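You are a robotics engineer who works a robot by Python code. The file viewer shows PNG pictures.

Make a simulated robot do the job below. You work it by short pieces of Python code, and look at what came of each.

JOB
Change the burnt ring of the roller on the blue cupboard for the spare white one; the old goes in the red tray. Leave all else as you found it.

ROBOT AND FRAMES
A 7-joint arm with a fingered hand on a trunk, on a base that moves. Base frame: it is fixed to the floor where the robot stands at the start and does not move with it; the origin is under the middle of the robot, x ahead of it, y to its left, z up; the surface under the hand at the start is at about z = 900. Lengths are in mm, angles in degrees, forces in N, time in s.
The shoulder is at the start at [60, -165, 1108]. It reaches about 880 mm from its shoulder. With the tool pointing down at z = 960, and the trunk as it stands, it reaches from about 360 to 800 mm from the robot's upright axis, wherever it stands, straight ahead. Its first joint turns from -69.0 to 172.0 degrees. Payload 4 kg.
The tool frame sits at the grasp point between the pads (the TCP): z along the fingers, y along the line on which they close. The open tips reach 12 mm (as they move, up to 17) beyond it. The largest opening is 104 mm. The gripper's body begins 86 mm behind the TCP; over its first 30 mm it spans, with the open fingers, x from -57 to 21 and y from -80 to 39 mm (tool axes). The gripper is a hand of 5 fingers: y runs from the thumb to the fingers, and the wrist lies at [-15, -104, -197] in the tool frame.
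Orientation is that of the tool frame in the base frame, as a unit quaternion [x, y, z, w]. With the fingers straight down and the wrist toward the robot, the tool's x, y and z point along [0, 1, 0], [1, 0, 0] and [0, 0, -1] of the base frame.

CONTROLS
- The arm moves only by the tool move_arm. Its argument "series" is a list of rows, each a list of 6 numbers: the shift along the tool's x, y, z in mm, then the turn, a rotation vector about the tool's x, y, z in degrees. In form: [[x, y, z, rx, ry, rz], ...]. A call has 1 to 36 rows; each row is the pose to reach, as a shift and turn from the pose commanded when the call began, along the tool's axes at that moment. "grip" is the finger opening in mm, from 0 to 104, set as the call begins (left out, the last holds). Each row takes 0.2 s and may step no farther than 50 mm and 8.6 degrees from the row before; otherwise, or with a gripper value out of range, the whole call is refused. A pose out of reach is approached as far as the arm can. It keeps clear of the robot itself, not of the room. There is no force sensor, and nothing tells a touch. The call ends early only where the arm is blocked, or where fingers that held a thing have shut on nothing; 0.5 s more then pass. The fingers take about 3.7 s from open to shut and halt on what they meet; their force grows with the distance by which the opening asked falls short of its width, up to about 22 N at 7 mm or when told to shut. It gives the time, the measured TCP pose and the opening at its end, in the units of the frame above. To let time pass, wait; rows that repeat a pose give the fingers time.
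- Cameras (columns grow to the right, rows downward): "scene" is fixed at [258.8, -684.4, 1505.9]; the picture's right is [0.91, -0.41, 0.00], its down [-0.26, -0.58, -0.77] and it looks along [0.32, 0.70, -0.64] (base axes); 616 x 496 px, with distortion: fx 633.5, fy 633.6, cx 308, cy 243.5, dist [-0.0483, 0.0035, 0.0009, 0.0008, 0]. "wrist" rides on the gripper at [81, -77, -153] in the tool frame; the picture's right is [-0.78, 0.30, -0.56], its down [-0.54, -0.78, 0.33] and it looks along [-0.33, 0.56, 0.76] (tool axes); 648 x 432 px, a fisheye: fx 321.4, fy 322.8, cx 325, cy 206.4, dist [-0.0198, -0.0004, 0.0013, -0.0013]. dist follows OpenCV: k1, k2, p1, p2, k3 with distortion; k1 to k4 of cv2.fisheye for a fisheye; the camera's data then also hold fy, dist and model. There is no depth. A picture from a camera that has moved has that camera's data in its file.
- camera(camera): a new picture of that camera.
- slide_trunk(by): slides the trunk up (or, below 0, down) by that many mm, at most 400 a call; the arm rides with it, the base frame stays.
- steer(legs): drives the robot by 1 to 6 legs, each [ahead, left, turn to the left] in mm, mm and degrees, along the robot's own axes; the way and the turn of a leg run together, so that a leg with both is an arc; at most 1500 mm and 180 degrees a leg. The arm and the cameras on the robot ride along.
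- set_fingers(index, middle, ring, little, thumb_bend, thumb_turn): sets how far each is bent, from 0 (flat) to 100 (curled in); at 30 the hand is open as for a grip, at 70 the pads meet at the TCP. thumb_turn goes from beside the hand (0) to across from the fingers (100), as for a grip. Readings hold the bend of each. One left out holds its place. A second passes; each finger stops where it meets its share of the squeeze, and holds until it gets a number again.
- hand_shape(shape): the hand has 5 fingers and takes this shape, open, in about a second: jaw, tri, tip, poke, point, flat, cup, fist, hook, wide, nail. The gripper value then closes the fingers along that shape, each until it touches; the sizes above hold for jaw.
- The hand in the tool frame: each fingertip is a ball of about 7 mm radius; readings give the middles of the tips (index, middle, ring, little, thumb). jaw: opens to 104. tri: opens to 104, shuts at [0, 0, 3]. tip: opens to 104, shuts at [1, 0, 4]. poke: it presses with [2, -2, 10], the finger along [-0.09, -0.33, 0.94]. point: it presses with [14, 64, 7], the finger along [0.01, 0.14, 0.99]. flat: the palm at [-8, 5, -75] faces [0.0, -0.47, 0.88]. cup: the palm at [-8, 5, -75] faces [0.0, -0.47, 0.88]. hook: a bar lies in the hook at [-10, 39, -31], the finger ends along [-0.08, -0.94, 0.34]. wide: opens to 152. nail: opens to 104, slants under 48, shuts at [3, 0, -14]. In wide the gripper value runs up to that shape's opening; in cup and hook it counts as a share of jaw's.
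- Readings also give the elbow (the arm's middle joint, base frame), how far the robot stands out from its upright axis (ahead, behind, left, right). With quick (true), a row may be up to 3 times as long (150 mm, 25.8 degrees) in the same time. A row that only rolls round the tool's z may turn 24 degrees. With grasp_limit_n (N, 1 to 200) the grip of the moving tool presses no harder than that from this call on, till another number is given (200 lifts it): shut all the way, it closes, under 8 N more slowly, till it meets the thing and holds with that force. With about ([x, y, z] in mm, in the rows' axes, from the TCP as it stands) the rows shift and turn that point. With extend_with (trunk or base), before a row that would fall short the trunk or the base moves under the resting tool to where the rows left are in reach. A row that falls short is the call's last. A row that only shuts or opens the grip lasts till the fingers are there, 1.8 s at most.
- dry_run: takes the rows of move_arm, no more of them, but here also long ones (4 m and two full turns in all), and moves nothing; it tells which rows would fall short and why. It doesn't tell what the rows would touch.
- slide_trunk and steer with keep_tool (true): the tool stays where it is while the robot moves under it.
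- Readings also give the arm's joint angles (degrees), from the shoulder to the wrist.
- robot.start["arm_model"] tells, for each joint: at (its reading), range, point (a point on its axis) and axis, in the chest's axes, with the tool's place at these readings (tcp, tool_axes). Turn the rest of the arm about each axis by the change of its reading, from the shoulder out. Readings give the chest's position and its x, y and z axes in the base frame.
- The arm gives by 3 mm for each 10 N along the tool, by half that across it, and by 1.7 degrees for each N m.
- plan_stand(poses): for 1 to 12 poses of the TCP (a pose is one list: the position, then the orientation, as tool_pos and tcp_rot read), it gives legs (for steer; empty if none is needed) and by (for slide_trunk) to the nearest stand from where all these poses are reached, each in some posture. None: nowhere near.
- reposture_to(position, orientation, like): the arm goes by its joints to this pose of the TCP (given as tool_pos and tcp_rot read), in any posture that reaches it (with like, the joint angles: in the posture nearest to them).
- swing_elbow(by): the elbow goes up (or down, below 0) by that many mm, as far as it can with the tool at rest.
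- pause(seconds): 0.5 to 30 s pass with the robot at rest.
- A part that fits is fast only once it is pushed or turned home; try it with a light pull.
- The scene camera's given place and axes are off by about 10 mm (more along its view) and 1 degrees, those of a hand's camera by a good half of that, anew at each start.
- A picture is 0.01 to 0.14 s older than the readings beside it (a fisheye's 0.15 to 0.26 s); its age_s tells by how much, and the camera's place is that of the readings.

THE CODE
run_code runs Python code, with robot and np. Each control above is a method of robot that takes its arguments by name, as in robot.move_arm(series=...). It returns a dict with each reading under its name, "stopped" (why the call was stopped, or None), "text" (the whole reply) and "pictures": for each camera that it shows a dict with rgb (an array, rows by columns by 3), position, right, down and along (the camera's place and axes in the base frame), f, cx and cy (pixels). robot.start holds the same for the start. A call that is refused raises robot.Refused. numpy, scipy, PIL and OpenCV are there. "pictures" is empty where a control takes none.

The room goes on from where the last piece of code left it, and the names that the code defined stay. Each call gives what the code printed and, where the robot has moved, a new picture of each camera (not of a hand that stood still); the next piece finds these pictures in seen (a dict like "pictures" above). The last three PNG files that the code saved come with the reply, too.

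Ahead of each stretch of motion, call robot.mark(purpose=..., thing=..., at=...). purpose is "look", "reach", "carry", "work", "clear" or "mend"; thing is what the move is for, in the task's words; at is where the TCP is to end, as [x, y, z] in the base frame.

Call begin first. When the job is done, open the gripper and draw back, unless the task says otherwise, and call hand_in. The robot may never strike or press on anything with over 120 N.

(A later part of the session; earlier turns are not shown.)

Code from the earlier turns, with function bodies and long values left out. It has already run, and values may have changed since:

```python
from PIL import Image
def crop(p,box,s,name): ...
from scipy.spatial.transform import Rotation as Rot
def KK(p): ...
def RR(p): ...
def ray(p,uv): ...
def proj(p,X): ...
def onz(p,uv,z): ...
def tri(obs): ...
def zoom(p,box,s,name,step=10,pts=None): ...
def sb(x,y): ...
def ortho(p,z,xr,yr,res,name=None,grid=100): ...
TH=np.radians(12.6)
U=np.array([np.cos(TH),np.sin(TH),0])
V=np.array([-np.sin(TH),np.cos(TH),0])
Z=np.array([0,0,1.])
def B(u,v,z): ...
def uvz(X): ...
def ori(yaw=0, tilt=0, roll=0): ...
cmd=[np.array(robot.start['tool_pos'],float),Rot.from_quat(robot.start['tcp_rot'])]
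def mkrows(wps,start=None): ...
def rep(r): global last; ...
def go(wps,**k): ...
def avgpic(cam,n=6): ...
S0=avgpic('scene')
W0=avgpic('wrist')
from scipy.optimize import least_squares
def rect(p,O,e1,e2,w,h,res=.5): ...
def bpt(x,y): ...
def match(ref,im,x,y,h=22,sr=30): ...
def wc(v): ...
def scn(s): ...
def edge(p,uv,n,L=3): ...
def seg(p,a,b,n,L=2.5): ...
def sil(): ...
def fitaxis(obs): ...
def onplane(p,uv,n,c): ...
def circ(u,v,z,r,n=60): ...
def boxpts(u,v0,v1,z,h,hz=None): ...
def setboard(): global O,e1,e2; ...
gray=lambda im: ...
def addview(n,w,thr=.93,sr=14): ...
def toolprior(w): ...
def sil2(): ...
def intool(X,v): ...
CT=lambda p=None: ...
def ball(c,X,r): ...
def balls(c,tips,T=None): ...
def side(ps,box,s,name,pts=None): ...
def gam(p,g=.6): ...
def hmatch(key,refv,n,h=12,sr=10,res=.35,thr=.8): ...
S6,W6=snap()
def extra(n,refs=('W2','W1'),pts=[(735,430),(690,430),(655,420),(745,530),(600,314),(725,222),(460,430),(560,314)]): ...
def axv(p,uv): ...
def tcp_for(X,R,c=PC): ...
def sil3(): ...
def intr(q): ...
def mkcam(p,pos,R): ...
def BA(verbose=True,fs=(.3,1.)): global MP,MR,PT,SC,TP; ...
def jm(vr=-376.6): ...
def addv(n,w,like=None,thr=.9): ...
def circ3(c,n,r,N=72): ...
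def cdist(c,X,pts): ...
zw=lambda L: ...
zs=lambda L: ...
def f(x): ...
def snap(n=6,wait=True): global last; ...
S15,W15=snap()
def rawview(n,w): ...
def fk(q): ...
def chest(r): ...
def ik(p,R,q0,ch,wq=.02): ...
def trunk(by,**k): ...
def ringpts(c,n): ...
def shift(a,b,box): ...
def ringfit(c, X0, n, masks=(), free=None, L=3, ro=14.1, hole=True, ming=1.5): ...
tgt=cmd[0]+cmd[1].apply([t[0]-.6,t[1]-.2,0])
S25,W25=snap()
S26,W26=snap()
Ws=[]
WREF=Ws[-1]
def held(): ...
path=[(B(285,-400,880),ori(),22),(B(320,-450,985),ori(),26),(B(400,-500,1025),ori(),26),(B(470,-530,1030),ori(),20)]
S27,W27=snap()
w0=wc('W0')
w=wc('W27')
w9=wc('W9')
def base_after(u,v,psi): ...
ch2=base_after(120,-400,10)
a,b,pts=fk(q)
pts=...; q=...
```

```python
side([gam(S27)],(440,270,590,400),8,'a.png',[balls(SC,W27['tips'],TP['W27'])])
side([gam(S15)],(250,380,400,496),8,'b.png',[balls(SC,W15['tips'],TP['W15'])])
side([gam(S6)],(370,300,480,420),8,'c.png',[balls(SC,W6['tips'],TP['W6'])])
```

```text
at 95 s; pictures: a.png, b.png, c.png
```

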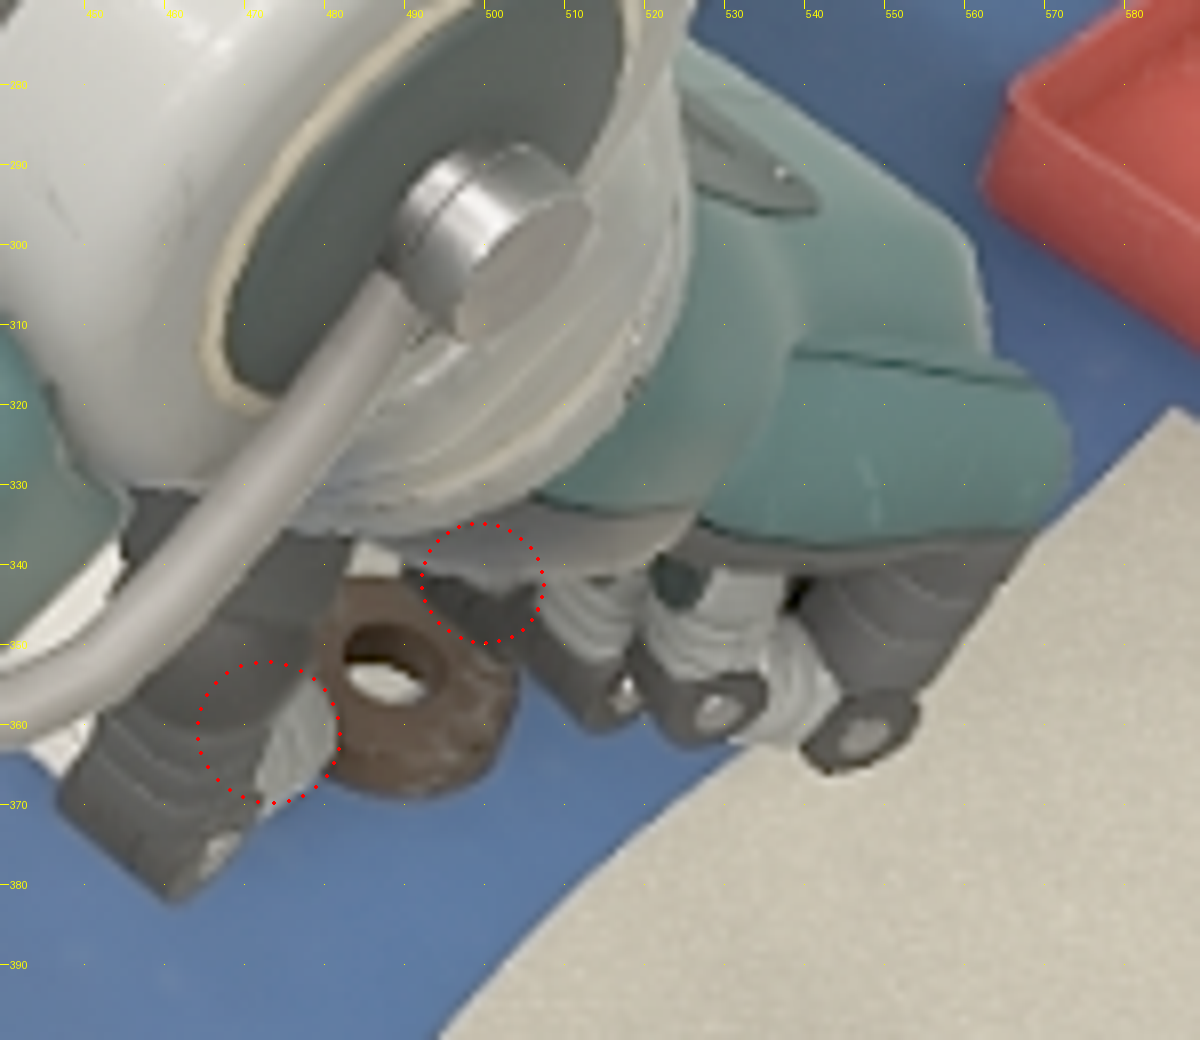

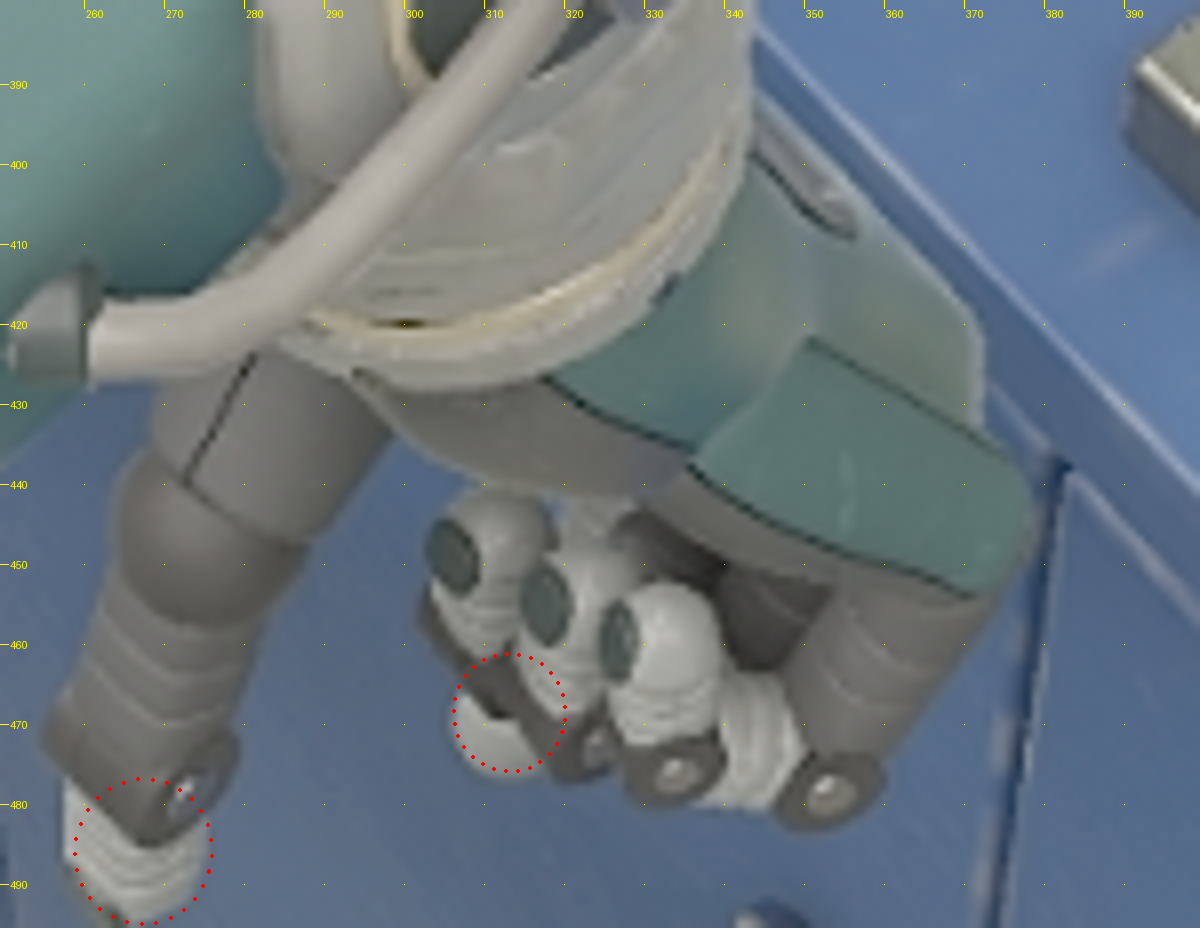

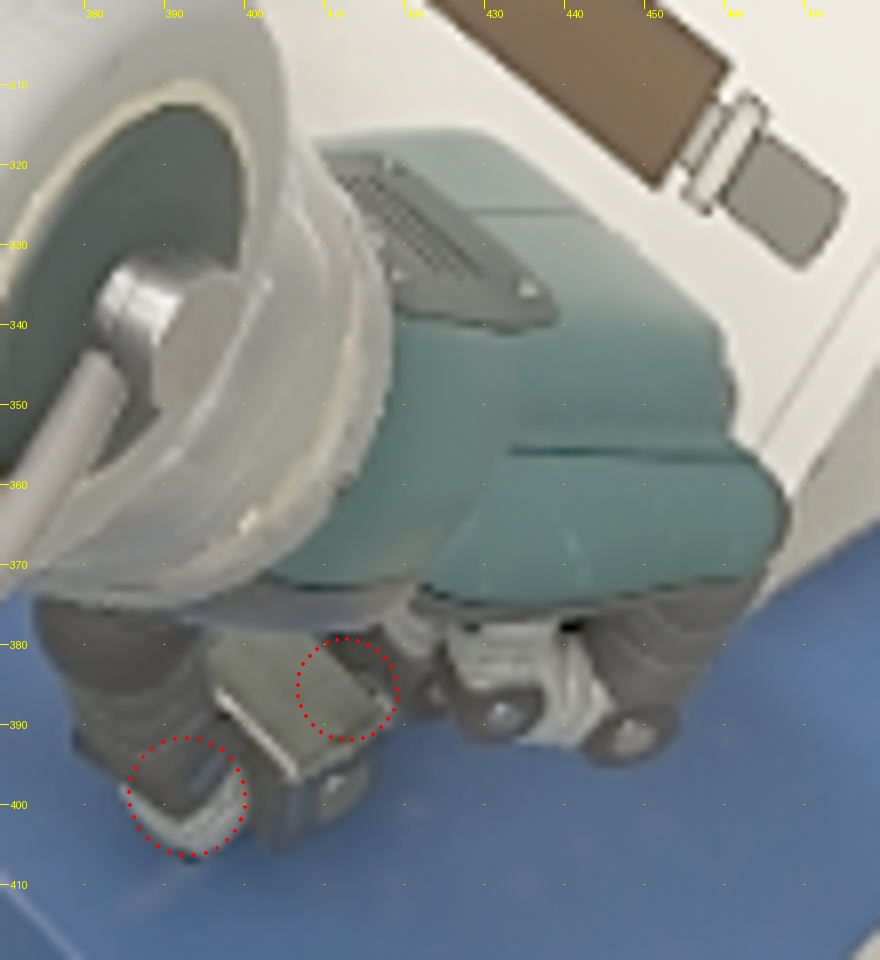

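```python
def sct(v): return mkcam(S0,intool(SC['position'],v),TP[v][1].inv()*Rot.from_matrix(RR(SC)))
print('PIP',tri([(sct('W27'),(547.5,361.3)),(sct('W6'),(448,391.3)),(sct('W2'),(435.3,324.5))]))
print('PIP open',tri([(sct('W15'),(353,478.3)),(sct('W2'),(439,324)),(sct('W1'),(434.5,267.5))]))
print('scratch',tri([(sct('W27'),(548.5,331)),(sct('W6'),(441.5,371)),(sct('W15'),(355.3,444))]))
print('thumb cap',onplane(sct('W27'),(466.3,376),np.array([1,0,0]),-8.5),onplane(CT(),(306,315),np.array([1,0,0]),11))
print('wrist gland',tri([(sct('W27'),(506,302.5)),(sct('W6'),(394.5,342))]))
ch2=base_after(120,-400,10);q=np.array(last['joint angles'])
for p,R in [(B(775,-580,990),ori(70,-10)),(B(778,-515,900),ori(92,-20)),(B(800,-480,960),ori(95,-20)),(B(820,-386,950),ori(95,-20)),(B(820,-386,895),ori(95,-20))]:
    q,e,pts=ik(p,R,q,ch2);print(q,round(e,1),'elbow',uvz(pts[3]),'wrist',uvz(pts[5]),'cam',uvz(p+R.apply(MP)))
```

```text
PIP (array([-50.9,   7.4, -46.2]), [0.4, 1.4, 1.1])
PIP open (array([-51.6,  13.7, -43.7]), [0.6, 0.7, 0.1])
scratch (array([-52.5, -15.4, -99.8]), [1.6, 0.8, 1.0])
thumb cap [ -8.5 -41.4 -19.8] [ 11.  -44.1 -26.2]
wrist gland (array([ -38.7,  -70.4, -161. ]), [3.6, 3.6])
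[ 63.5  49.6 -31.4  78.8  83.  -88.6 -45.3] 0.0 elbow [ 457.3 -761.4 1028. ] wrist [ 721.  -671.6 1186.8] cam [ 649.8 -621.3 1128.4]
[ 53.6  44.8 -33.   80.6  84.5 -79.5 -69.2] 0.0 elbow [ 452.4 -741.6  980.2] wrist [ 728.3 -621.3 1090.4] cam [ 654.9 -600.9 1018.4]
[ 64.7  38.3 -35.3  73.1  83.9 -85.7 -69.1] 0.0 elbow [ 490.7 -704.1 1012. ] wrist [ 756.  -588.8 1150.4] cam [ 681.6 -572.3 1078.4]
[ 68.6  26.9 -40.2  66.2  78.  -81.2 -65.7] 0.0 elbow [ 518.3 -639.3 1015.9] wrist [ 776.  -494.8 1140.4] cam [ 701.6 -478.3 1068.4]
[ 63.3  27.1 -40.8  66.2  77.1 -76.6 -68.6] 0.0 elbow [ 507.9 -642.2  989.4] wrist [ 776.  -494.8 1085.4] cam [ 701.6 -478.3 1013.4]
at 95 s; pictures: none, as the robot has not moved
```

```python
def drive(x,y,h):
    x0,y0,h0=last['robot x, y, heading'];th=np.radians(h-h0);d=Rot.from_rotvec([0,0,-np.radians(h0)-th/2]).apply([x-x0,y-y0,0])/np.sinc(th/2/np.pi)
    off=cmd[1].inv().apply(cmd[0]-np.array(last['tool_pos']));ro=Rot.from_quat(last['tcp_rot']).inv()*cmd[1]
    r=robot.steer(legs=[[float(d[0]),float(d[1]),float(h-h0)]])
    cmd[1]=Rot.from_quat(r['tcp_rot']);cmd[0]=np.array(r['tool_pos'])
    rep(r);print(r['robot x, y, heading'],uvz(r['chest position']));return r
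robot.mark(purpose='carry',thing='burnt ring',at=B(780,-515,900).tolist())
trunk(70)
b=B(120,-400,0);drive(b[0],b[1],22.6)
path=[(B(765,-640,1050),ori(55,-8),20,6),(B(778,-545,975),ori(85,-14),20,6),(B(780,-518,945),ori(90,-15),12,6)]
print(robot.dry_run(series=mkrows(path)[0])['text'])
```

```text
t 96.5 stopped None uvz [ 470.6 -528.4 1098.1] err [ 0.6  1.6 -1.9] rot err [0.12, 0.39, 0.22] gap 22.8
 q [63.4, 65.0, -30.1, 85.0, 75.5, -86.8, -3.2] elbow [  94.9 -500.2 1129.1] chest z 1180.5
 tips [[2.8, 18.9, -12.8], [-8.8, -3.7, -57.0], [-24.6, -5.5, -63.5], [-37.0, -6.5, -69.0], [1.6, -20.3, -15.1]] [72.0, 100.0, 100.0, 100.0, 50.0, 100.0]
t 99.9 stopped None uvz [ 761.2 -702.8 1101. ] err [0. 0. 0.] rot err [0.0, 0.0, 0.0] gap 22.8
 q [63.5, 65.0, -30.0, 85.2, 75.5, -87.0, -3.0] elbow [ 410.  -825.5 1126.2] chest z 1181.1
 tips [[2.8, 18.9, -12.8], [-8.8, -3.7, -57.0], [-24.6, -5.5, -63.5], [-37.0, -6.5, -69.0], [1.6, -20.3, -15.1]] [72.0, 100.0, 100.0, 100.0, 50.0, 100.0]
[206.5, -362.9, 22.9] [ 126.  -405.7 1181.1]
every row is in reach
fingertips at the last pose, as now bent (base frame): [[864.0, -319.0, 956.0], [869.0, -341.0, 1002.0], [883.0, -341.0, 1013.0], [893.0, -338.0, 1021.0], [873.0, -357.0, 958.0]]
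at 100 s; pictures: scene, wrist
```

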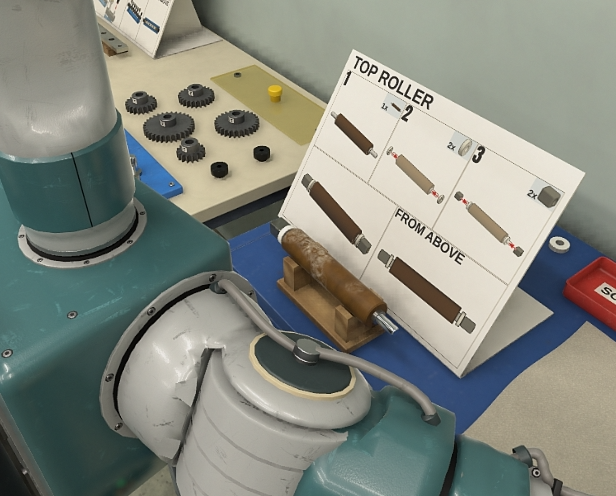

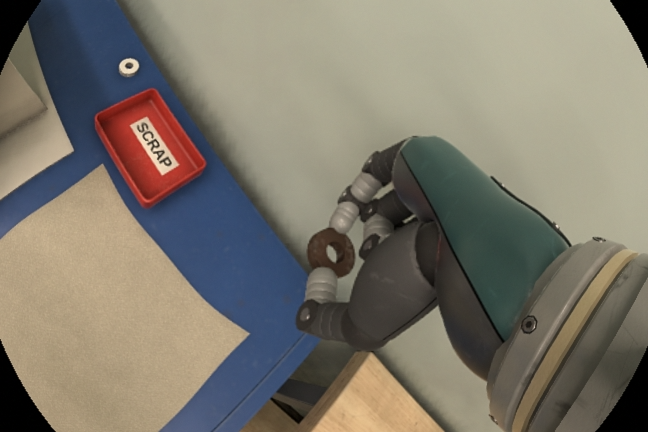

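```python
S28,W28=snap(wait=False);w=rawview('W28',W28);print(uvz(w['position']))
for n,uv,z in [('spare',(129.3,66.7),908),('cloth2',(102.5,164),901),('foot',(73.5,150.5),903),('back',(180,98),901),('back2',(290,255),901),('rim',(95,117),926),('rim',(155,88),926),('rim',(207,165),926),('rim',(146,208),926)]: print(n,uvz(onz(w,uv,z)))
X,e=tri([(SC,(559.2,242)),(w,(129.3,66.7))]);print(uvz(X),e)
side([gam(W28)],(240,320,460,432),5,'a.png');side([W28],(60,40,220,220),6,'b.png')
```

```text
[ 656.  -662.9 1255.3]
spare [ 819.5 -387.4  908. ]
cloth2 [ 726.3 -500.3  901. ]
foot [ 701.6 -466.   903. ]
back [ 863.7 -465.1  901. ]
back2 [ 858.9 -723.   901. ]
rim [ 739.5 -452.7  926. ]
rim [ 826.7 -450.2  926. ]
rim [ 827.5 -575.7  926. ]
rim [ 737.8 -580.7  926. ]
[ 820.8 -385.1  905.7] [0.4, 0.4]
at 100 s; pictures: a.png, b.png
```

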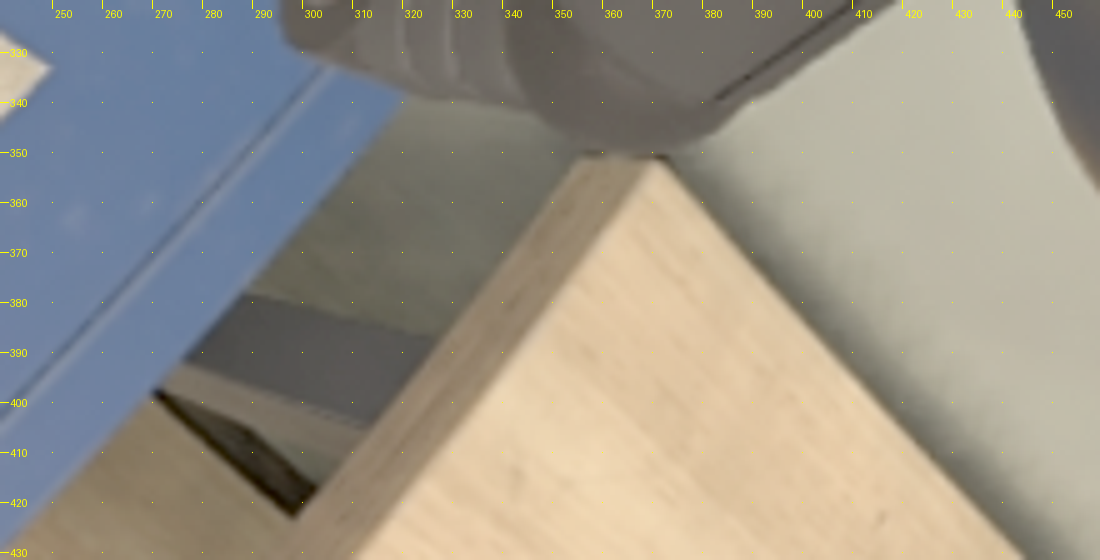

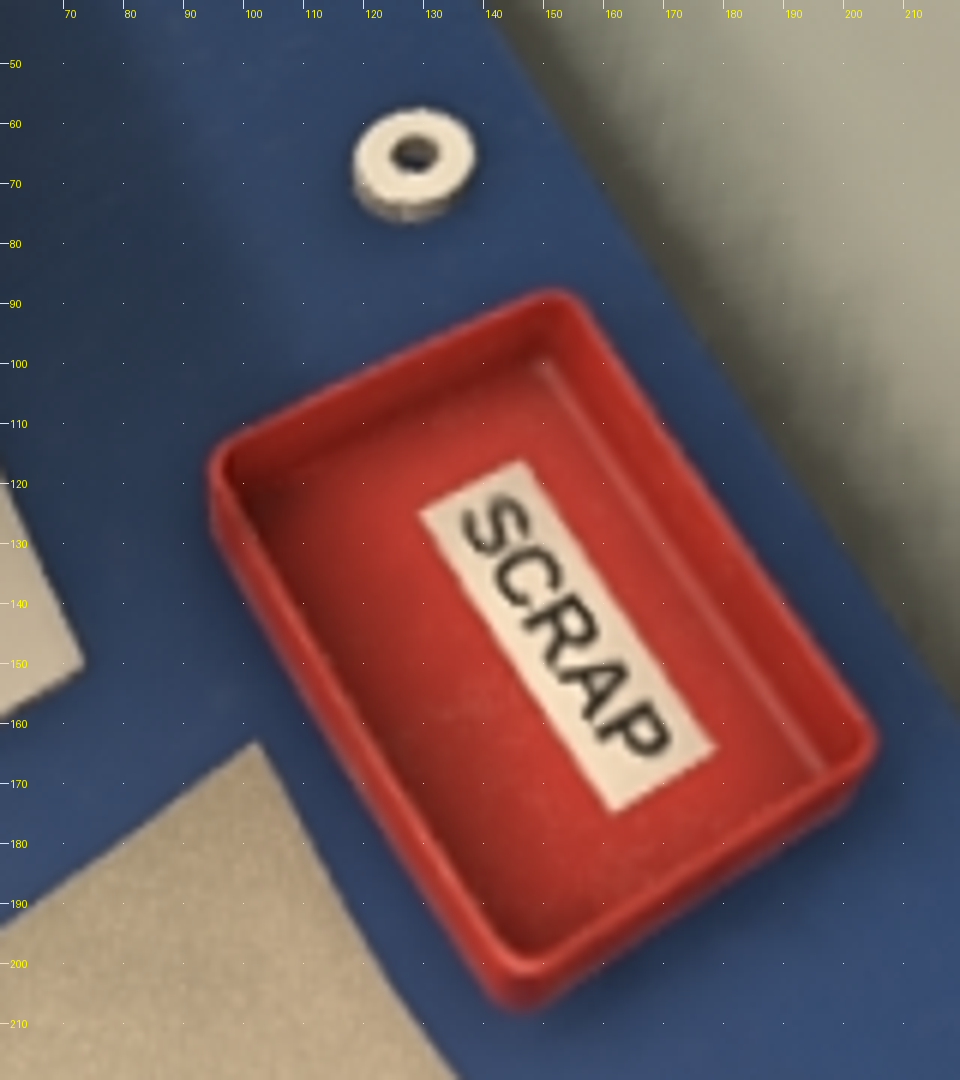

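```python
RC=np.array([1.5,0,-11.])
RT_=ori(90,-12)
TRAY=B(783,-510,912)-RT_.apply(RC)
go([(B(765,-635,1050),ori(55,-6),20,6),(B(780,-540,975),ori(85,-11),20,6),(TRAY+Z*38,RT_,14,6)])
S29,W29=snap();w=rawview('W29',W29)
pts=[B(u,v,926) for u in (739,827) for v in np.linspace(-579,-451,12)]+[B(u,v,926) for v in (-579,-451) for u in np.linspace(739,827,8)]
side([W29],(200,30,440,380),3,'a.png',[proj(w,np.vstack([pts,ringpts(B(820,-385,904),Z)]))])
```

```text
t 103.7 stopped None uvz [ 788.1 -511.2  939.3] err [ 1.3 -1.2 -0.3] rot err [0.31, 0.07, -0.1] gap 22.8
 q [55.8, 42.4, -36.7, 74.6, 85.8, -81.4, -66.3] elbow [ 470.1 -729.8 1048.6] chest z 1180.8
 tips [[2.8, 18.9, -12.8], [-8.8, -3.7, -57.0], [-24.6, -5.5, -63.5], [-37.0, -6.5, -69.0], [1.6, -20.3, -15.1]] [72.0, 100.0, 100.0, 100.0, 50.0, 100.0]
at 104 s; pictures: scene, wrist, a.png
```

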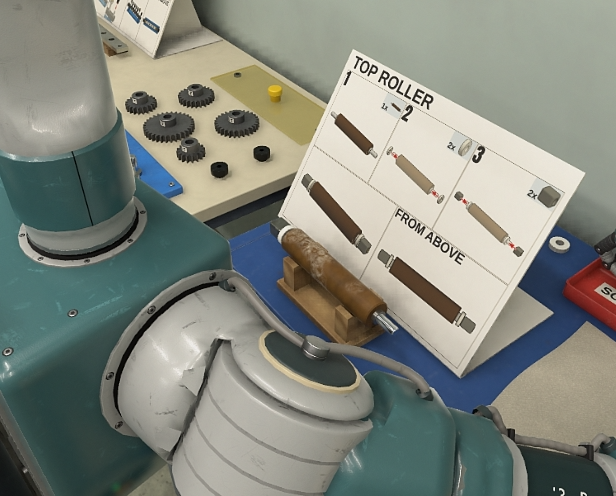

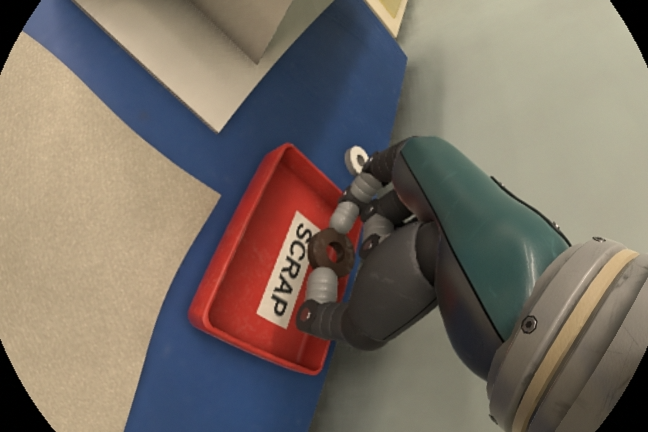

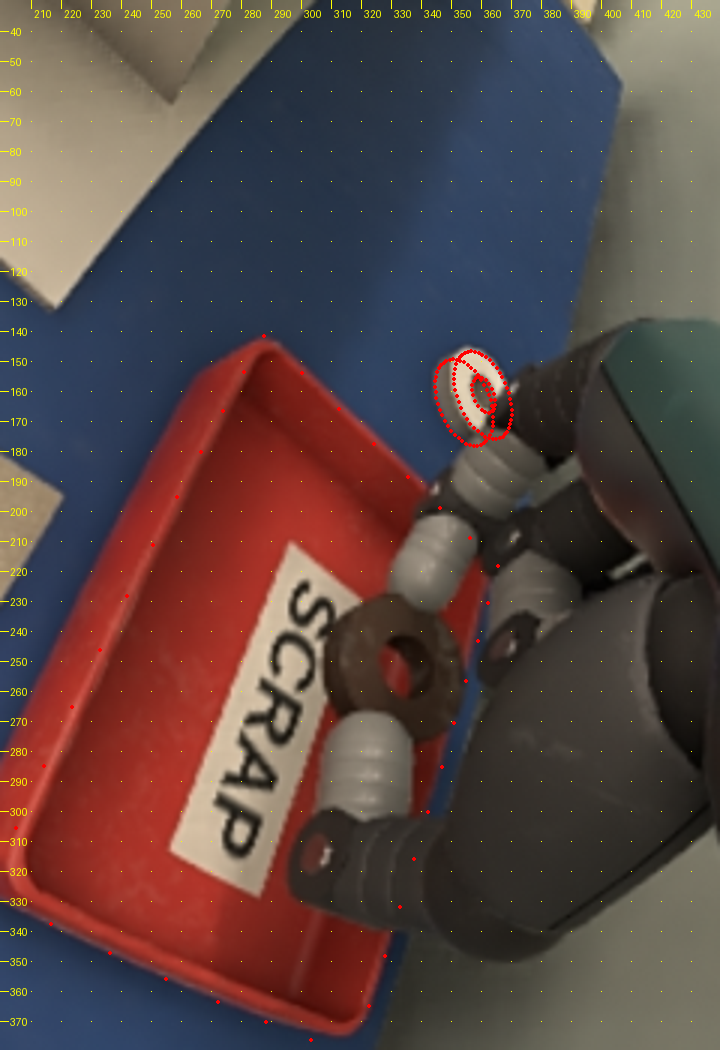

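```python
go([(TRAY+Z*10,RT_,14),(TRAY-Z*1,RT_,5.5)])
robot.mark(purpose='clear',thing='burnt ring',at=(TRAY+Z*45).tolist())
go([(cmd[0],RT_)],grip=37)
AL=22;RS=ori(92,-AL)
SP=B(820,-385,904)
GS=SP-RS.apply(RC)
robot.mark(purpose='reach',thing='spare white ring',at=GS.tolist())
path=[(TRAY+Z*34,RT_,12),(B(800,-470,948),ori(91,-17),18),(GS+B(-5,-15,50),RS,20),(GS+B(-3,1,34),RS,12)]
print(robot.dry_run(series=mkrows(path)[0])['text'])
go(path)
S30,W30=snap();w=rawview('W30',W30)
side([W30],(250,180,390,350),6,'a.png',[proj(w,ringpts(SP,Z))]);side([S30],(520,170,616,300),8,'b.png',[balls(SC,W30['tips'],TP['W30'])])
```

```text
t 105.3 stopped None uvz [ 786.6 -513.2  899.2] err [-0.2 -3.2 -1.4] rot err [0.3, -0.04, -0.1] gap 22.8
 q [52.1, 41.8, -36.8, 73.2, 84.9, -78.0, -69.3] elbow [ 462.9 -727.1 1030.1] chest z 1180.8
 tips [[2.8, 18.9, -12.8], [-8.8, -3.7, -57.0], [-24.6, -5.5, -63.5], [-37.0, -6.5, -69.0], [1.6, -20.3, -15.1]] [72.0, 100.0, 100.0, 100.0, 50.0, 100.0]
t 106.8 stopped None uvz [ 786.7 -512.2  898.6] err [-0.  -2.2 -2. ] rot err [0.43, 0.06, -0.09] gap 40.5
 q [52.0, 41.8, -36.8, 73.2, 84.9, -78.0, -69.3] elbow [ 462.9 -727.1 1030.1] chest z 1180.8
 tips [[1.5, 28.9, -13.8], [-9.2, -3.9, -47.9], [-25.1, -7.3, -58.4], [-36.0, -8.7, -63.9], [1.6, -27.5, -15.2]] [63.0, 93.0, 97.0, 98.0, 44.0, 100.0]
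every row is in reach
fingertips at the last pose, as now bent (base frame): [[874.0, -170.0, 941.0], [878.0, -202.0, 976.0], [890.0, -202.0, 991.0], [898.0, -202.0, 1001.0], [887.0, -224.0, 941.0]]
t 109.7 stopped None uvz [ 823.8 -384.7  928.7] err [ 1.3 -0.9  0.3] rot err [0.35, 0.23, -0.02] gap 38.1
 q [58.8, 29.2, -42.8, 71.6, 74.4, -69.9, -64.6] elbow [ 503.7 -654.1 1035.8] chest z 1181.8
 tips [[0.4, 25.6, -14.3], [-8.8, -3.4, -47.1], [-24.9, -6.1, -54.9], [-37.3, -8.8, -62.3], [1.6, -27.5, -15.2]] [66.0, 93.0, 95.0, 96.0, 45.0, 100.0]
at 110 s; pictures: scene, wrist, a.png, b.png
```

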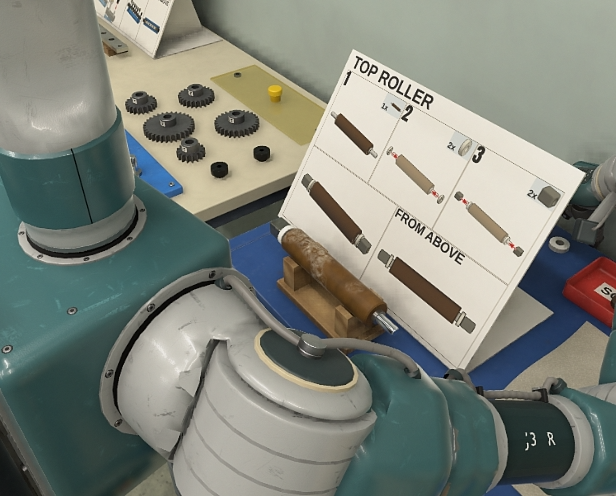

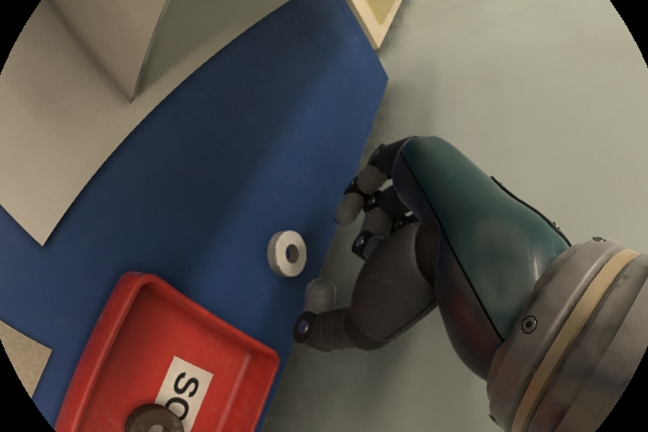

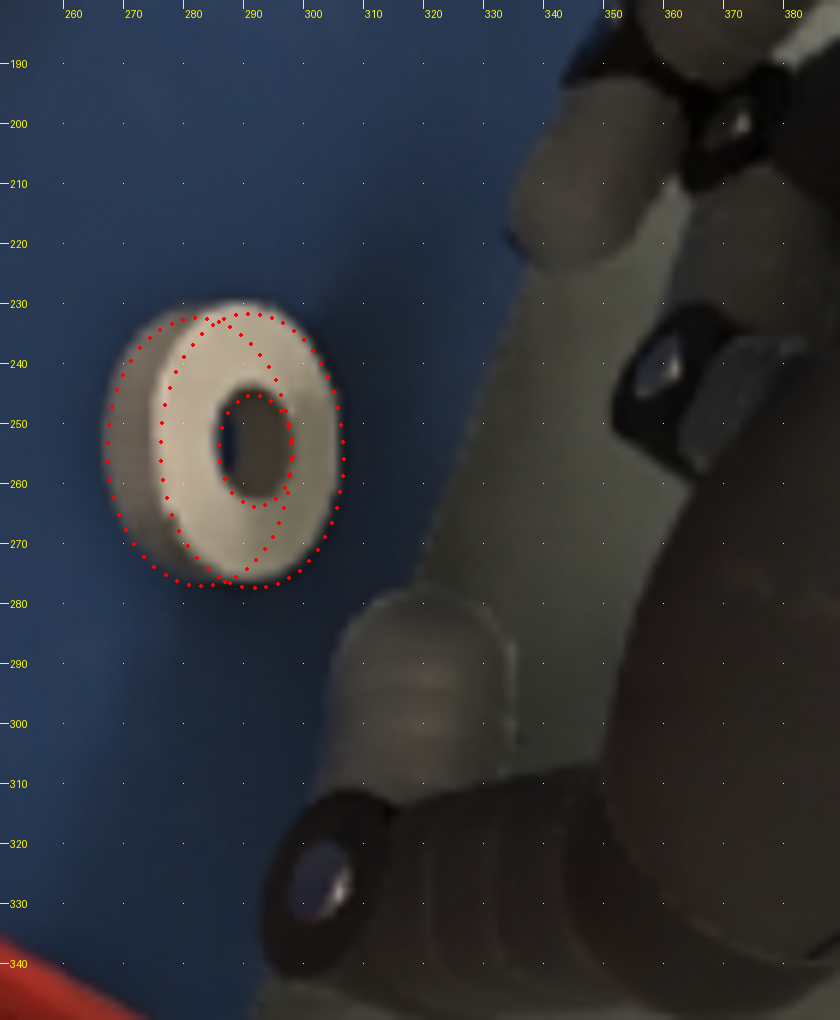

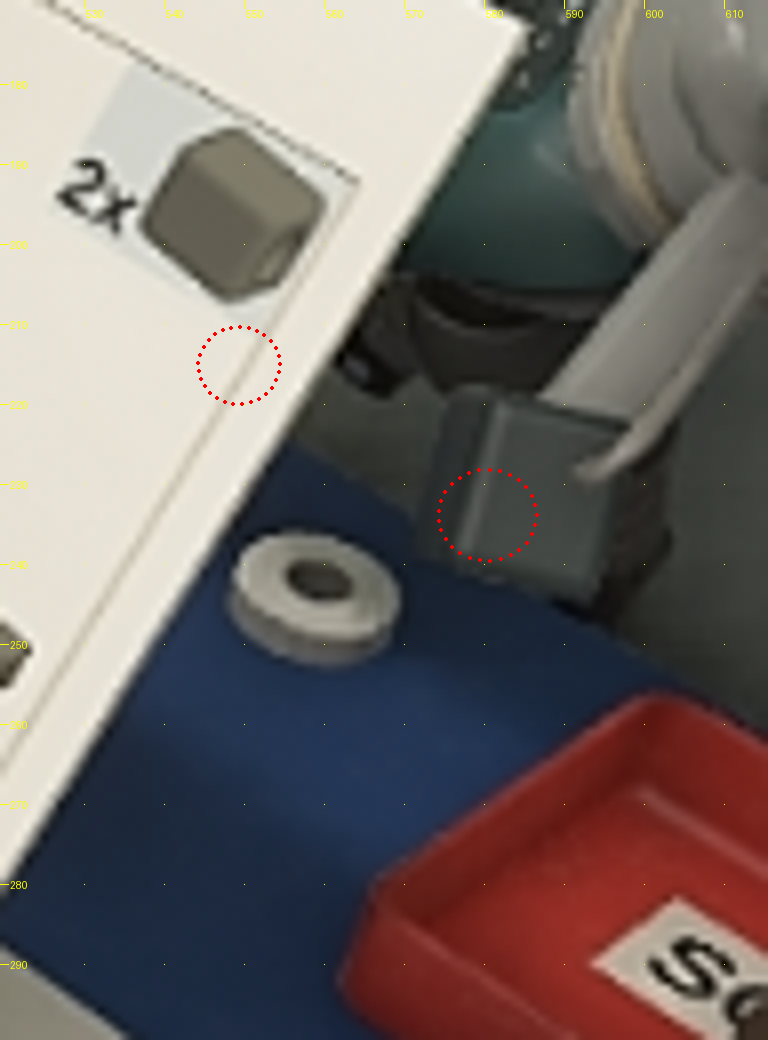

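```python
def planeBA(vs,pts,sig=(.8,.2)):
    ob=[]
    for X,use in pts:
        o=X-U*20-V*20;res=.33;c0=int(20/res);f0=20/res-c0;A=gray(rect(wc(use[0]),o,U,V,40,40,res));d={use[0]:proj(wc(use[0]),X)[0]}
        for v in use[1:]:
            s,a,b=match(A,gray(rect(wc(v),o,U,V,40,40,res)),c0,c0,26,18)
            if s>.9: d[v]=proj(wc(v),o+U*(a+f0)*res+V*(b+f0)*res)[0]
        if len(d)>1: ob.append((X,d))
    def un(x): return {v:(TP[v][0]+x[6*i:6*i+3],Rot.from_rotvec(x[6*i+3:6*i+6],degrees=True)*TP[v][1]) for i,v in enumerate(vs)},x[6*len(vs):].reshape(-1,3)
    def f(x):
        tp,X=un(x);r=[(x[:6*len(vs)].reshape(-1,2,3)/np.array(sig)[:,None]).ravel()]
        cs={v:mkcam(W0,tp[v][0]+tp[v][1].apply(MP),tp[v][1]*MR) for v in vs}
        for i,(_,d) in enumerate(ob):
            for v in d: r.append((proj(cs[v],X[i])[0]-d[v])/.3)
        return np.concatenate(r)
    s=least_squares(f,np.r_[np.zeros(6*len(vs)),np.array([o[0] for o in ob]).ravel()]);tp,X=un(s.x);print('rms',np.sqrt(np.mean(s.fun**2)),s.x[:6*len(vs)])
    for i,(_,d) in enumerate(ob): print(uvz(X[i]),list(d))
    TP.update(tp);return X
w29=wc('W29');al=['W30','W29','W28']
pts=[(onz(w,(291.3,253.2),907.6),['W30','W28']),(onz(w,(43,246),903),al),(onz(w,(51.5,349),901),al),(onz(w,(174.5,356),903),al),(onz(w,(186,382),903),['W30','W28']),(onz(w29,(256,313),903),al[1:]),(onz(w29,(278,300),903),al[1:]),(onz(w,(388,77),900),al[:2])]
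XX=planeBA(al,pts)
w=wc('W30');print(uvz(TP['W30'][0]),intool(XX[0],'W30'))
# size of the top face against depth
def topfit(c,X,n,r0,masks=()):
    Q=circ3(X,n,r0,60);q=proj(c,Q);q0=proj(c,X)[0];E=[edge(c,p,p-q0,2)[0] for p in q if not any(np.linalg.norm(p-m[:2])<m[2] for m in masks)]
    a=np.cross(n,[.3,.5,.1]);a/=np.linalg.norm(a);b=np.cross(n,a)
    s=least_squares(lambda x:cdist(c,circ3(X+a*x[0]+b*x[1],n,x[2]),E),[.01,.01,r0],loss='soft_l1',f_scale=.3);return X+a*s.x[0]+b*s.x[1],round(s.x[2],2),round(float(np.std(s.fun)),2)
for v in ('W30','W28'):
    X,r,e=topfit(wc(v),XX[0],Z,14.3);print(v,uvz(X),r,e);X,r,e=topfit(wc(v),XX[0],Z,5.8);print(v,uvz(X),r,e)
```

```text
rms 0.1349256314407259 [ 0.2  0.   0.  -0.  -0.  -0.  -0.   0.1  0.  -0.  -0.   0.1 -0.2 -0.1 -0.1 -0.   0.1  0. ]
[ 818.  -385.4  908.8] ['W30', 'W28']
[ 702.3 -465.6  902.4] ['W30', 'W29', 'W28']
[ 726.1 -499.   901.7] ['W30', 'W29', 'W28']
[ 779.9 -472.1  903.5] ['W30', 'W29', 'W28']
[ 792.2 -481.6  903.3] ['W30', 'W28']
[ 781.1 -551.6  903.7] ['W29', 'W28']
[ 792.9 -536.5  903.7] ['W29', 'W28']
[857.2 -83.8 899.8] ['W30', 'W29']
[ 823.8 -384.6  928.4] [12.7 -0.6 16. ]
W30 [ 818.  -385.3  908.8] 14.35 0.26
W30 [ 818.6 -385.1  908.8] 5.99 0.2
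W28 [ 818.6 -385.7  908.8] 14.58 0.19
W28 [ 819.  -385.2  908.8] 5.76 0.07
at 110 s; pictures: none, as the robot has not moved
```

```python
SP=B(818.3,-385.3,905);off=TP['W30'][0]-cmd[0]
GS=SP-RS.apply(RC+[0,-.8,0])-off
go([(GS+Z*16,RS,9),(GS+Z*4,RS,6),(GS-Z*.3,RS,2.2)])
S31,W31=snap();rep(last);w=rawview('W31',W31)
def trackplane(n,ref,pts):
    p,R=TP[n];Xs=[];us=[]
    for X in pts:
        o=X-U*20-V*20;res=1/3;s,a,b=match(gray(rect(wc(ref),o,U,V,40,40,res)),gray(rect(wc(n),o,U,V,40,40,res)),60,60,26,18)
        if s>.93: Xs.append(X);us.append(proj(wc(n),o+U*a*res+V*b*res)[0])
    def f(x):
        Rr=Rot.from_rotvec(x[3:],degrees=True)*R;cc=mkcam(W0,p+x[:3]+Rr.apply(MP),Rr*MR)
        return np.r_[((proj(cc,Xs)-np.array(us))/.25).ravel(),x[:3]/1.,x[3:]/.2]
    s=least_squares(f,np.zeros(6));TP[n]=(p+s.x[:3],Rot.from_rotvec(s.x[3:],degrees=True)*R);print(n,len(Xs),'true',uvz(TP[n][0]),'-cmd',uvz(TP[n][0]-cmd[0]),s.x)
trackplane('W31','W30',XX)
print('ring in tool',intool(SP,'W31'),'tips',[uvz(TP['W31'][0]+TP['W31'][1].apply(t)) for t in W31['tips'][[0,4]]])
side([gam(W31)],(260,180,390,360),6,'a.png',[np.vstack([proj(wc('W31'),ringpts(SP,Z)),balls(CT(),W31['tips'])])])
```

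```text
t 111.6 stopped None uvz [ 822.7 -383.1  894.9] err [ 0.2  0.4 -0.1] rot err [0.32, 0.12, 0.09] gap 38.1
 q [55.9, 28.7, -43.0, 70.4, 73.7, -67.0, -66.8] elbow [ 496.6 -658.  1022.6] chest z 1181.8
 tips [[2.4, 25.7, -13.7], [-8.8, -3.4, -47.1], [-24.9, -6.1, -54.9], [-37.3, -8.8, -62.3], [1.6, -27.5, -15.2]] [66.0, 93.0, 95.0, 96.0, 45.0, 100.0]
t 112.1 stopped None uvz [ 822.7 -383.1  894.8] err [ 0.2  0.4 -0.2] rot err [0.46, 0.22, 0.0] gap 38.1
 q [55.9, 28.7, -42.9, 70.4, 73.8, -67.0, -66.8] elbow [ 496.  -656.  1022.9] chest z 1181.8
 tips [[2.4, 25.7, -13.7], [-8.8, -3.4, -47.1], [-24.9, -6.1, -54.9], [-37.3, -8.8, -62.3], [0.9, -26.2, -14.9]] [66.0, 93.0, 95.0, 96.0, 45.0, 100.0]
W31 6 true [ 822.8 -383.7  895.8] -cmd [ 0.3 -0.2  0.8] [ 0.9 -0.5  0.7 -0.1 -0.1  0. ]
ring in tool [  0.8  -1.4 -10.2] tips [array([ 814.6, -358.4,  907.8]), array([ 817.3, -410.2,  909.2])]
at 112 s; pictures: scene, wrist, a.png
```

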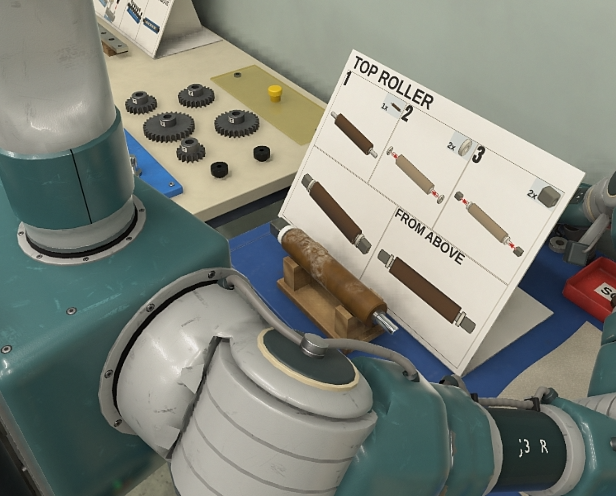

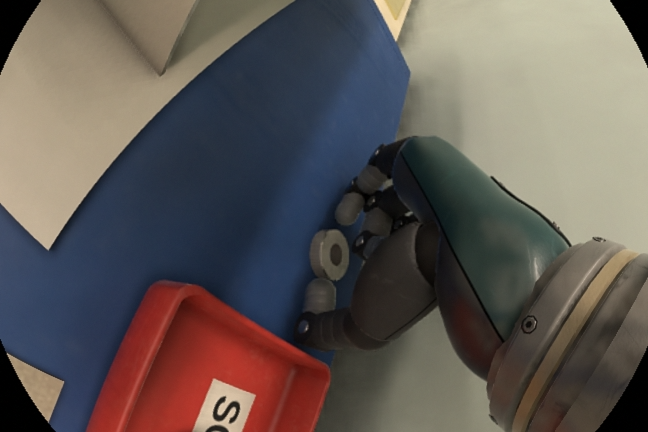

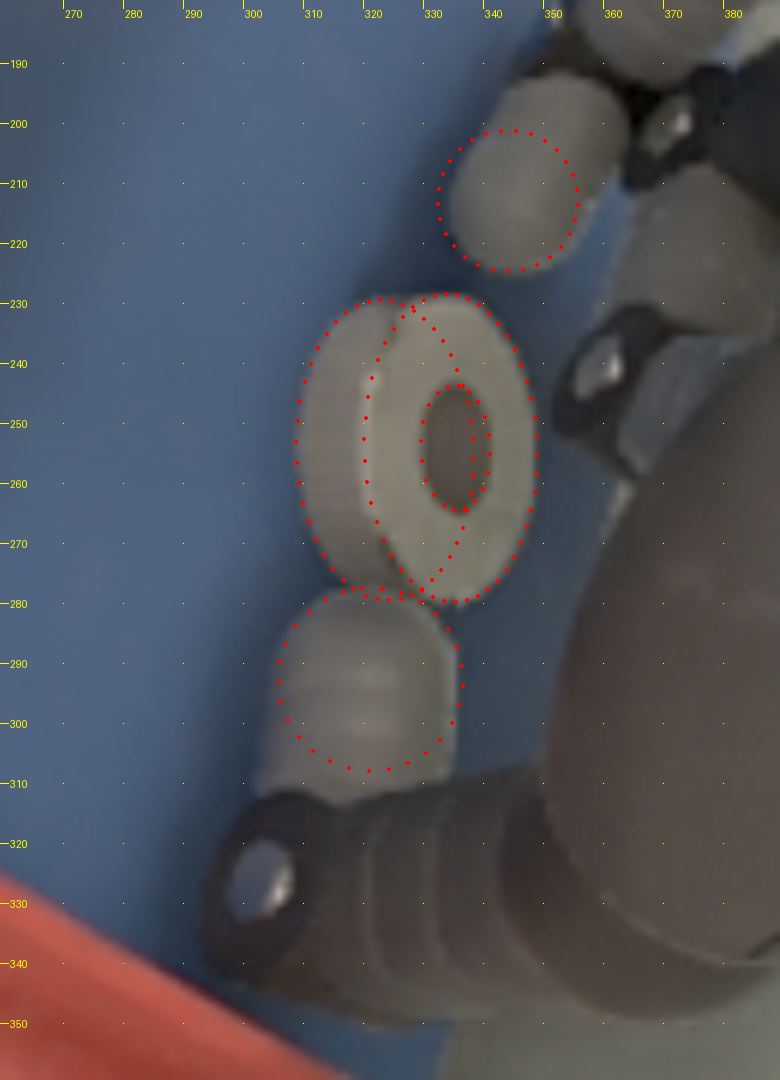

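```python
go([(cmd[0]+B(.7,0,-1.5),RS)])
S32,W32=snap();rep(last);w=rawview('W32',W32);trackplane('W32','W30',XX)
print('ring in tool',intool(SP,'W32'),'tips',[uvz(TP['W32'][0]+TP['W32'][1].apply(t)) for t in W32['tips'][[0,4]]])
for a in (W31,W32): print('thumb',shift(W30,a,(296,316,318,338)),'index',shift(W31,a,(332,196,362,226)),'ring',shift(W31,a,(312,236,348,272)))
side([gam(W31),gam(W32)],(280,185,380,350),6,'a.png')
```

```text
t 112.7 stopped None uvz [ 822.9 -382.8  894.8] err [-0.3  0.7  1.3] rot err [0.54, 0.1, 0.13] gap 36.9
 q [56.0, 28.5, -42.9, 69.9, 74.0, -66.9, -67.3] elbow [ 496.  -656.  1022.9] chest z 1181.6
 tips [[2.4, 25.7, -13.7], [-8.8, -3.4, -47.1], [-24.9, -6.1, -54.9], [-37.3, -8.8, -62.3], [0.9, -26.2, -14.9]] [67.0, 93.0, 95.0, 96.0, 45.0, 100.0]
t 113.2 stopped None uvz [ 822.9 -382.7  894.8] err [-0.3  0.8  1.3] rot err [0.66, 0.2, 0.16] gap 36.9
 q [56.0, 28.5, -42.9, 69.9, 74.0, -67.0, -67.3] elbow [ 496.3 -654.  1021. ] chest z 1181.5
 tips [[1.0, 25.0, -14.5], [-8.8, -3.4, -47.1], [-24.9, -6.1, -54.9], [-37.3, -8.8, -62.3], [0.9, -26.2, -14.9]] [67.0, 93.0, 95.0, 96.0, 45.0, 100.0]
W32 6 true [ 823.  -383.3  895.9] -cmd [-0.2  0.2  2.3] [ 0.5 -0.6  1.4 -0.1 -0.1  0. ]
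ring in tool [  1.   -1.8 -10.2] tips [array([ 815.7, -358.6,  909.2]), array([ 817.6, -409.8,  909.2])]
thumb (0.97, 0.03, -0.33) index (1.0, -0.15, 0.05) ring (0.99, -0.12, 0.03)
thumb (0.95, -0.07, -0.5) index (0.97, -0.9, 0.15) ring (0.97, -0.75, 0.19)
at 113 s; pictures: scene, wrist, a.png
```

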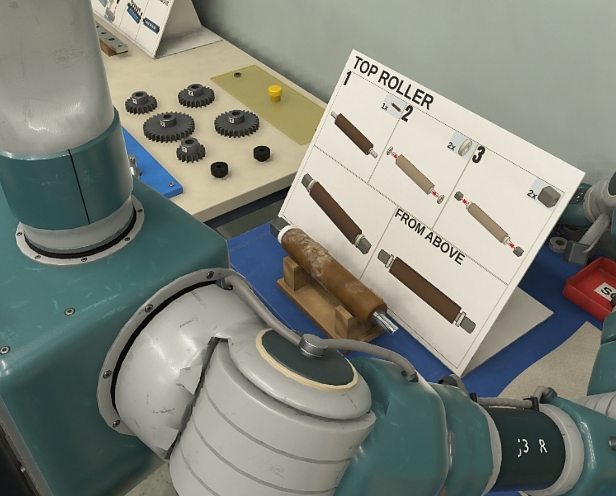

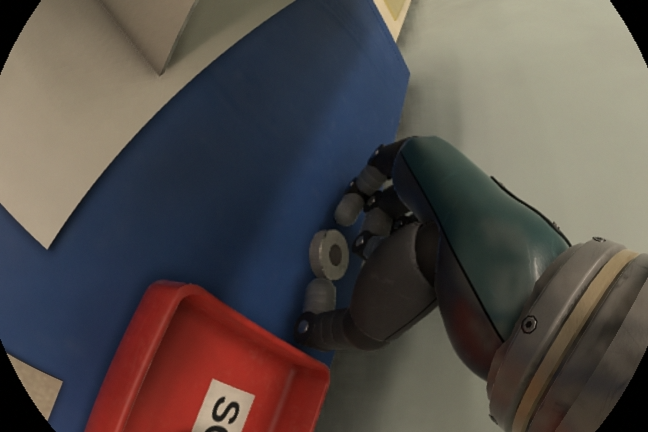

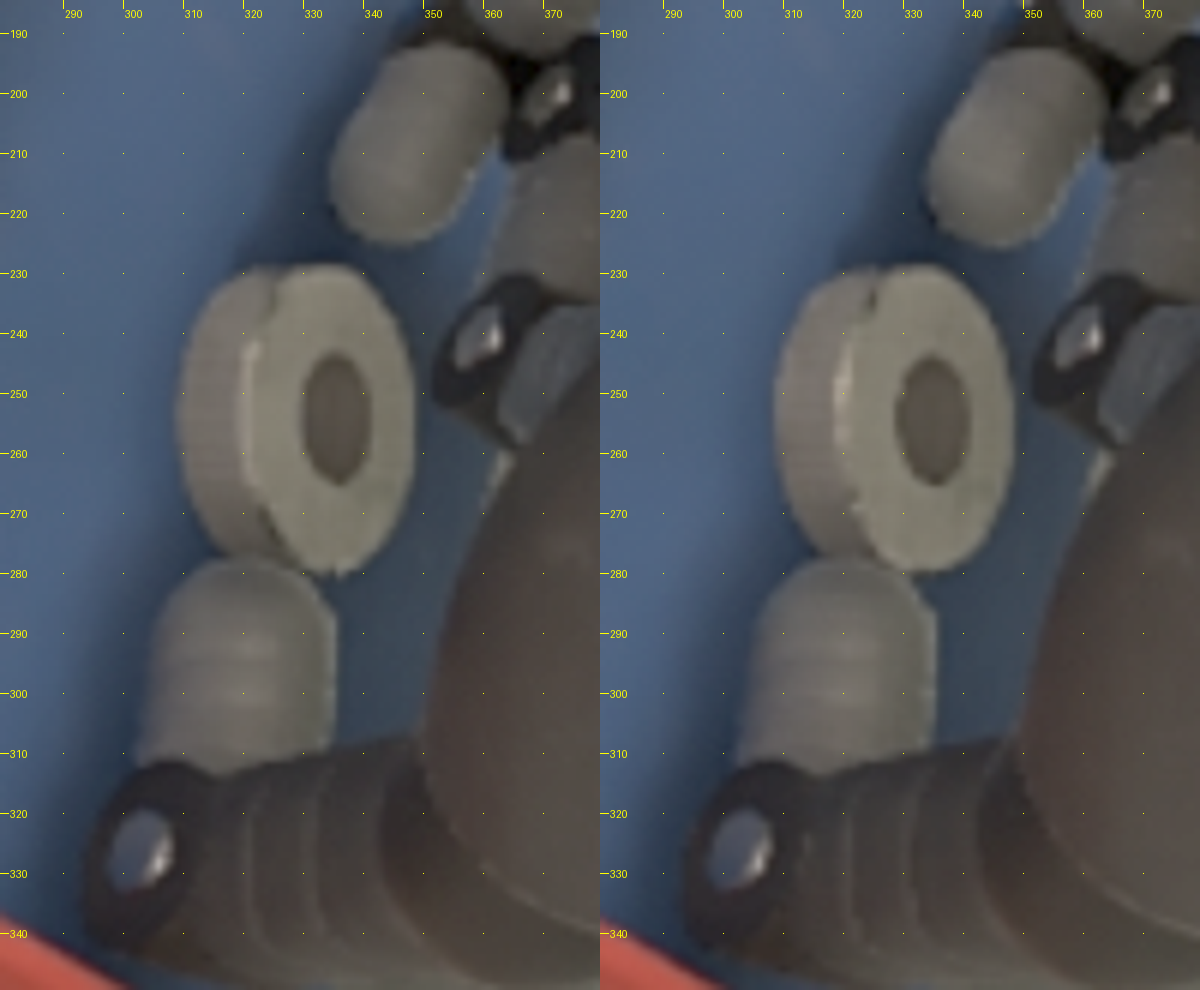

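```python
go([(cmd[0]+Z*1.0,RS)],grip=0,grasp_limit_n=5)
S33,W33=snap();rep(last)
robot.mark(purpose='carry',thing='spare white ring',at=B(473,-420,958).tolist())
go([(cmd[0]+Z*12,RS,6)])
Ws=[]
for i in range(3):
    if i: robot.pause(seconds=1.5)
    s_,w_=snap();Ws.append(w_);print(last['clock'],last['finger_gap'],w_['tips'][[0,4]].tolist(),shift(Ws[0],w_,(319,236,347,264)))
side([gam(W33),gam(Ws[0]),gam(Ws[-1])],(290,200,370,320),6.5,'b.png')
```

```text
t 114.5 stopped None uvz [ 823.9 -384.3  895.4] err [ 0.7 -0.8  0.9] rot err [0.45, 0.11, -0.0] gap 24.7
 q [56.1, 28.5, -42.9, 69.9, 73.9, -67.0, -67.2] elbow [ 496.3 -654.  1021. ] chest z 1181.6
 tips [[2.2, 18.8, -13.7], [-9.5, -4.1, -50.8], [-24.8, -6.7, -58.4], [-36.5, -7.8, -65.5], [1.4, -20.9, -15.3]] [72.0, 95.0, 97.0, 98.0, 50.0, 100.0]
t 115.0 stopped None uvz [ 823.7 -384.5  895.5] err [ 0.5 -1.1  1. ] rot err [0.45, 0.11, -0.0] gap 24.3
 q [56.1, 28.5, -42.9, 69.9, 73.9, -67.0, -67.2] elbow [ 496.3 -654.  1021. ] chest z 1181.6
 tips [[1.8, 19.3, -13.8], [-9.2, -4.6, -54.5], [-25.3, -6.8, -62.2], [-37.2, -6.7, -68.2], [2.2, -20.0, -15.4]] [72.0, 98.0, 100.0, 100.0, 50.0, 100.0]
t 115.9 stopped None uvz [ 825.4 -385.6  905.8] err [ 2.2 -2.1 -0.7] rot err [0.35, 0.23, -0.02] gap 23.7
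 q [57.0, 28.7, -42.8, 70.3, 73.9, -68.1, -66.4] elbow [ 499.1 -654.7 1029.1] chest z 1181.6
 tips [[1.8, 19.4, -13.5], [-9.2, -4.6, -54.5], [-25.7, -6.5, -62.6], [-35.9, -6.8, -68.3], [3.1, -20.2, -15.4]] [72.0, 98.0, 100.0, 100.0, 50.0, 100.0]
116.4 23.7 [[1.8, 19.4, -13.5], [3.1, -20.2, -15.4]] (1.0, -0.06, -0.05)
118.5 23.7 [[1.8, 19.4, -13.5], [3.1, -20.2, -15.4]] (0.99, -0.07, -0.06)
120.5 23.7 [[1.8, 19.4, -13.5], [3.1, -20.2, -15.4]] (0.99, -0.12, -0.1)
at 120 s; pictures: scene, wrist, b.png
```

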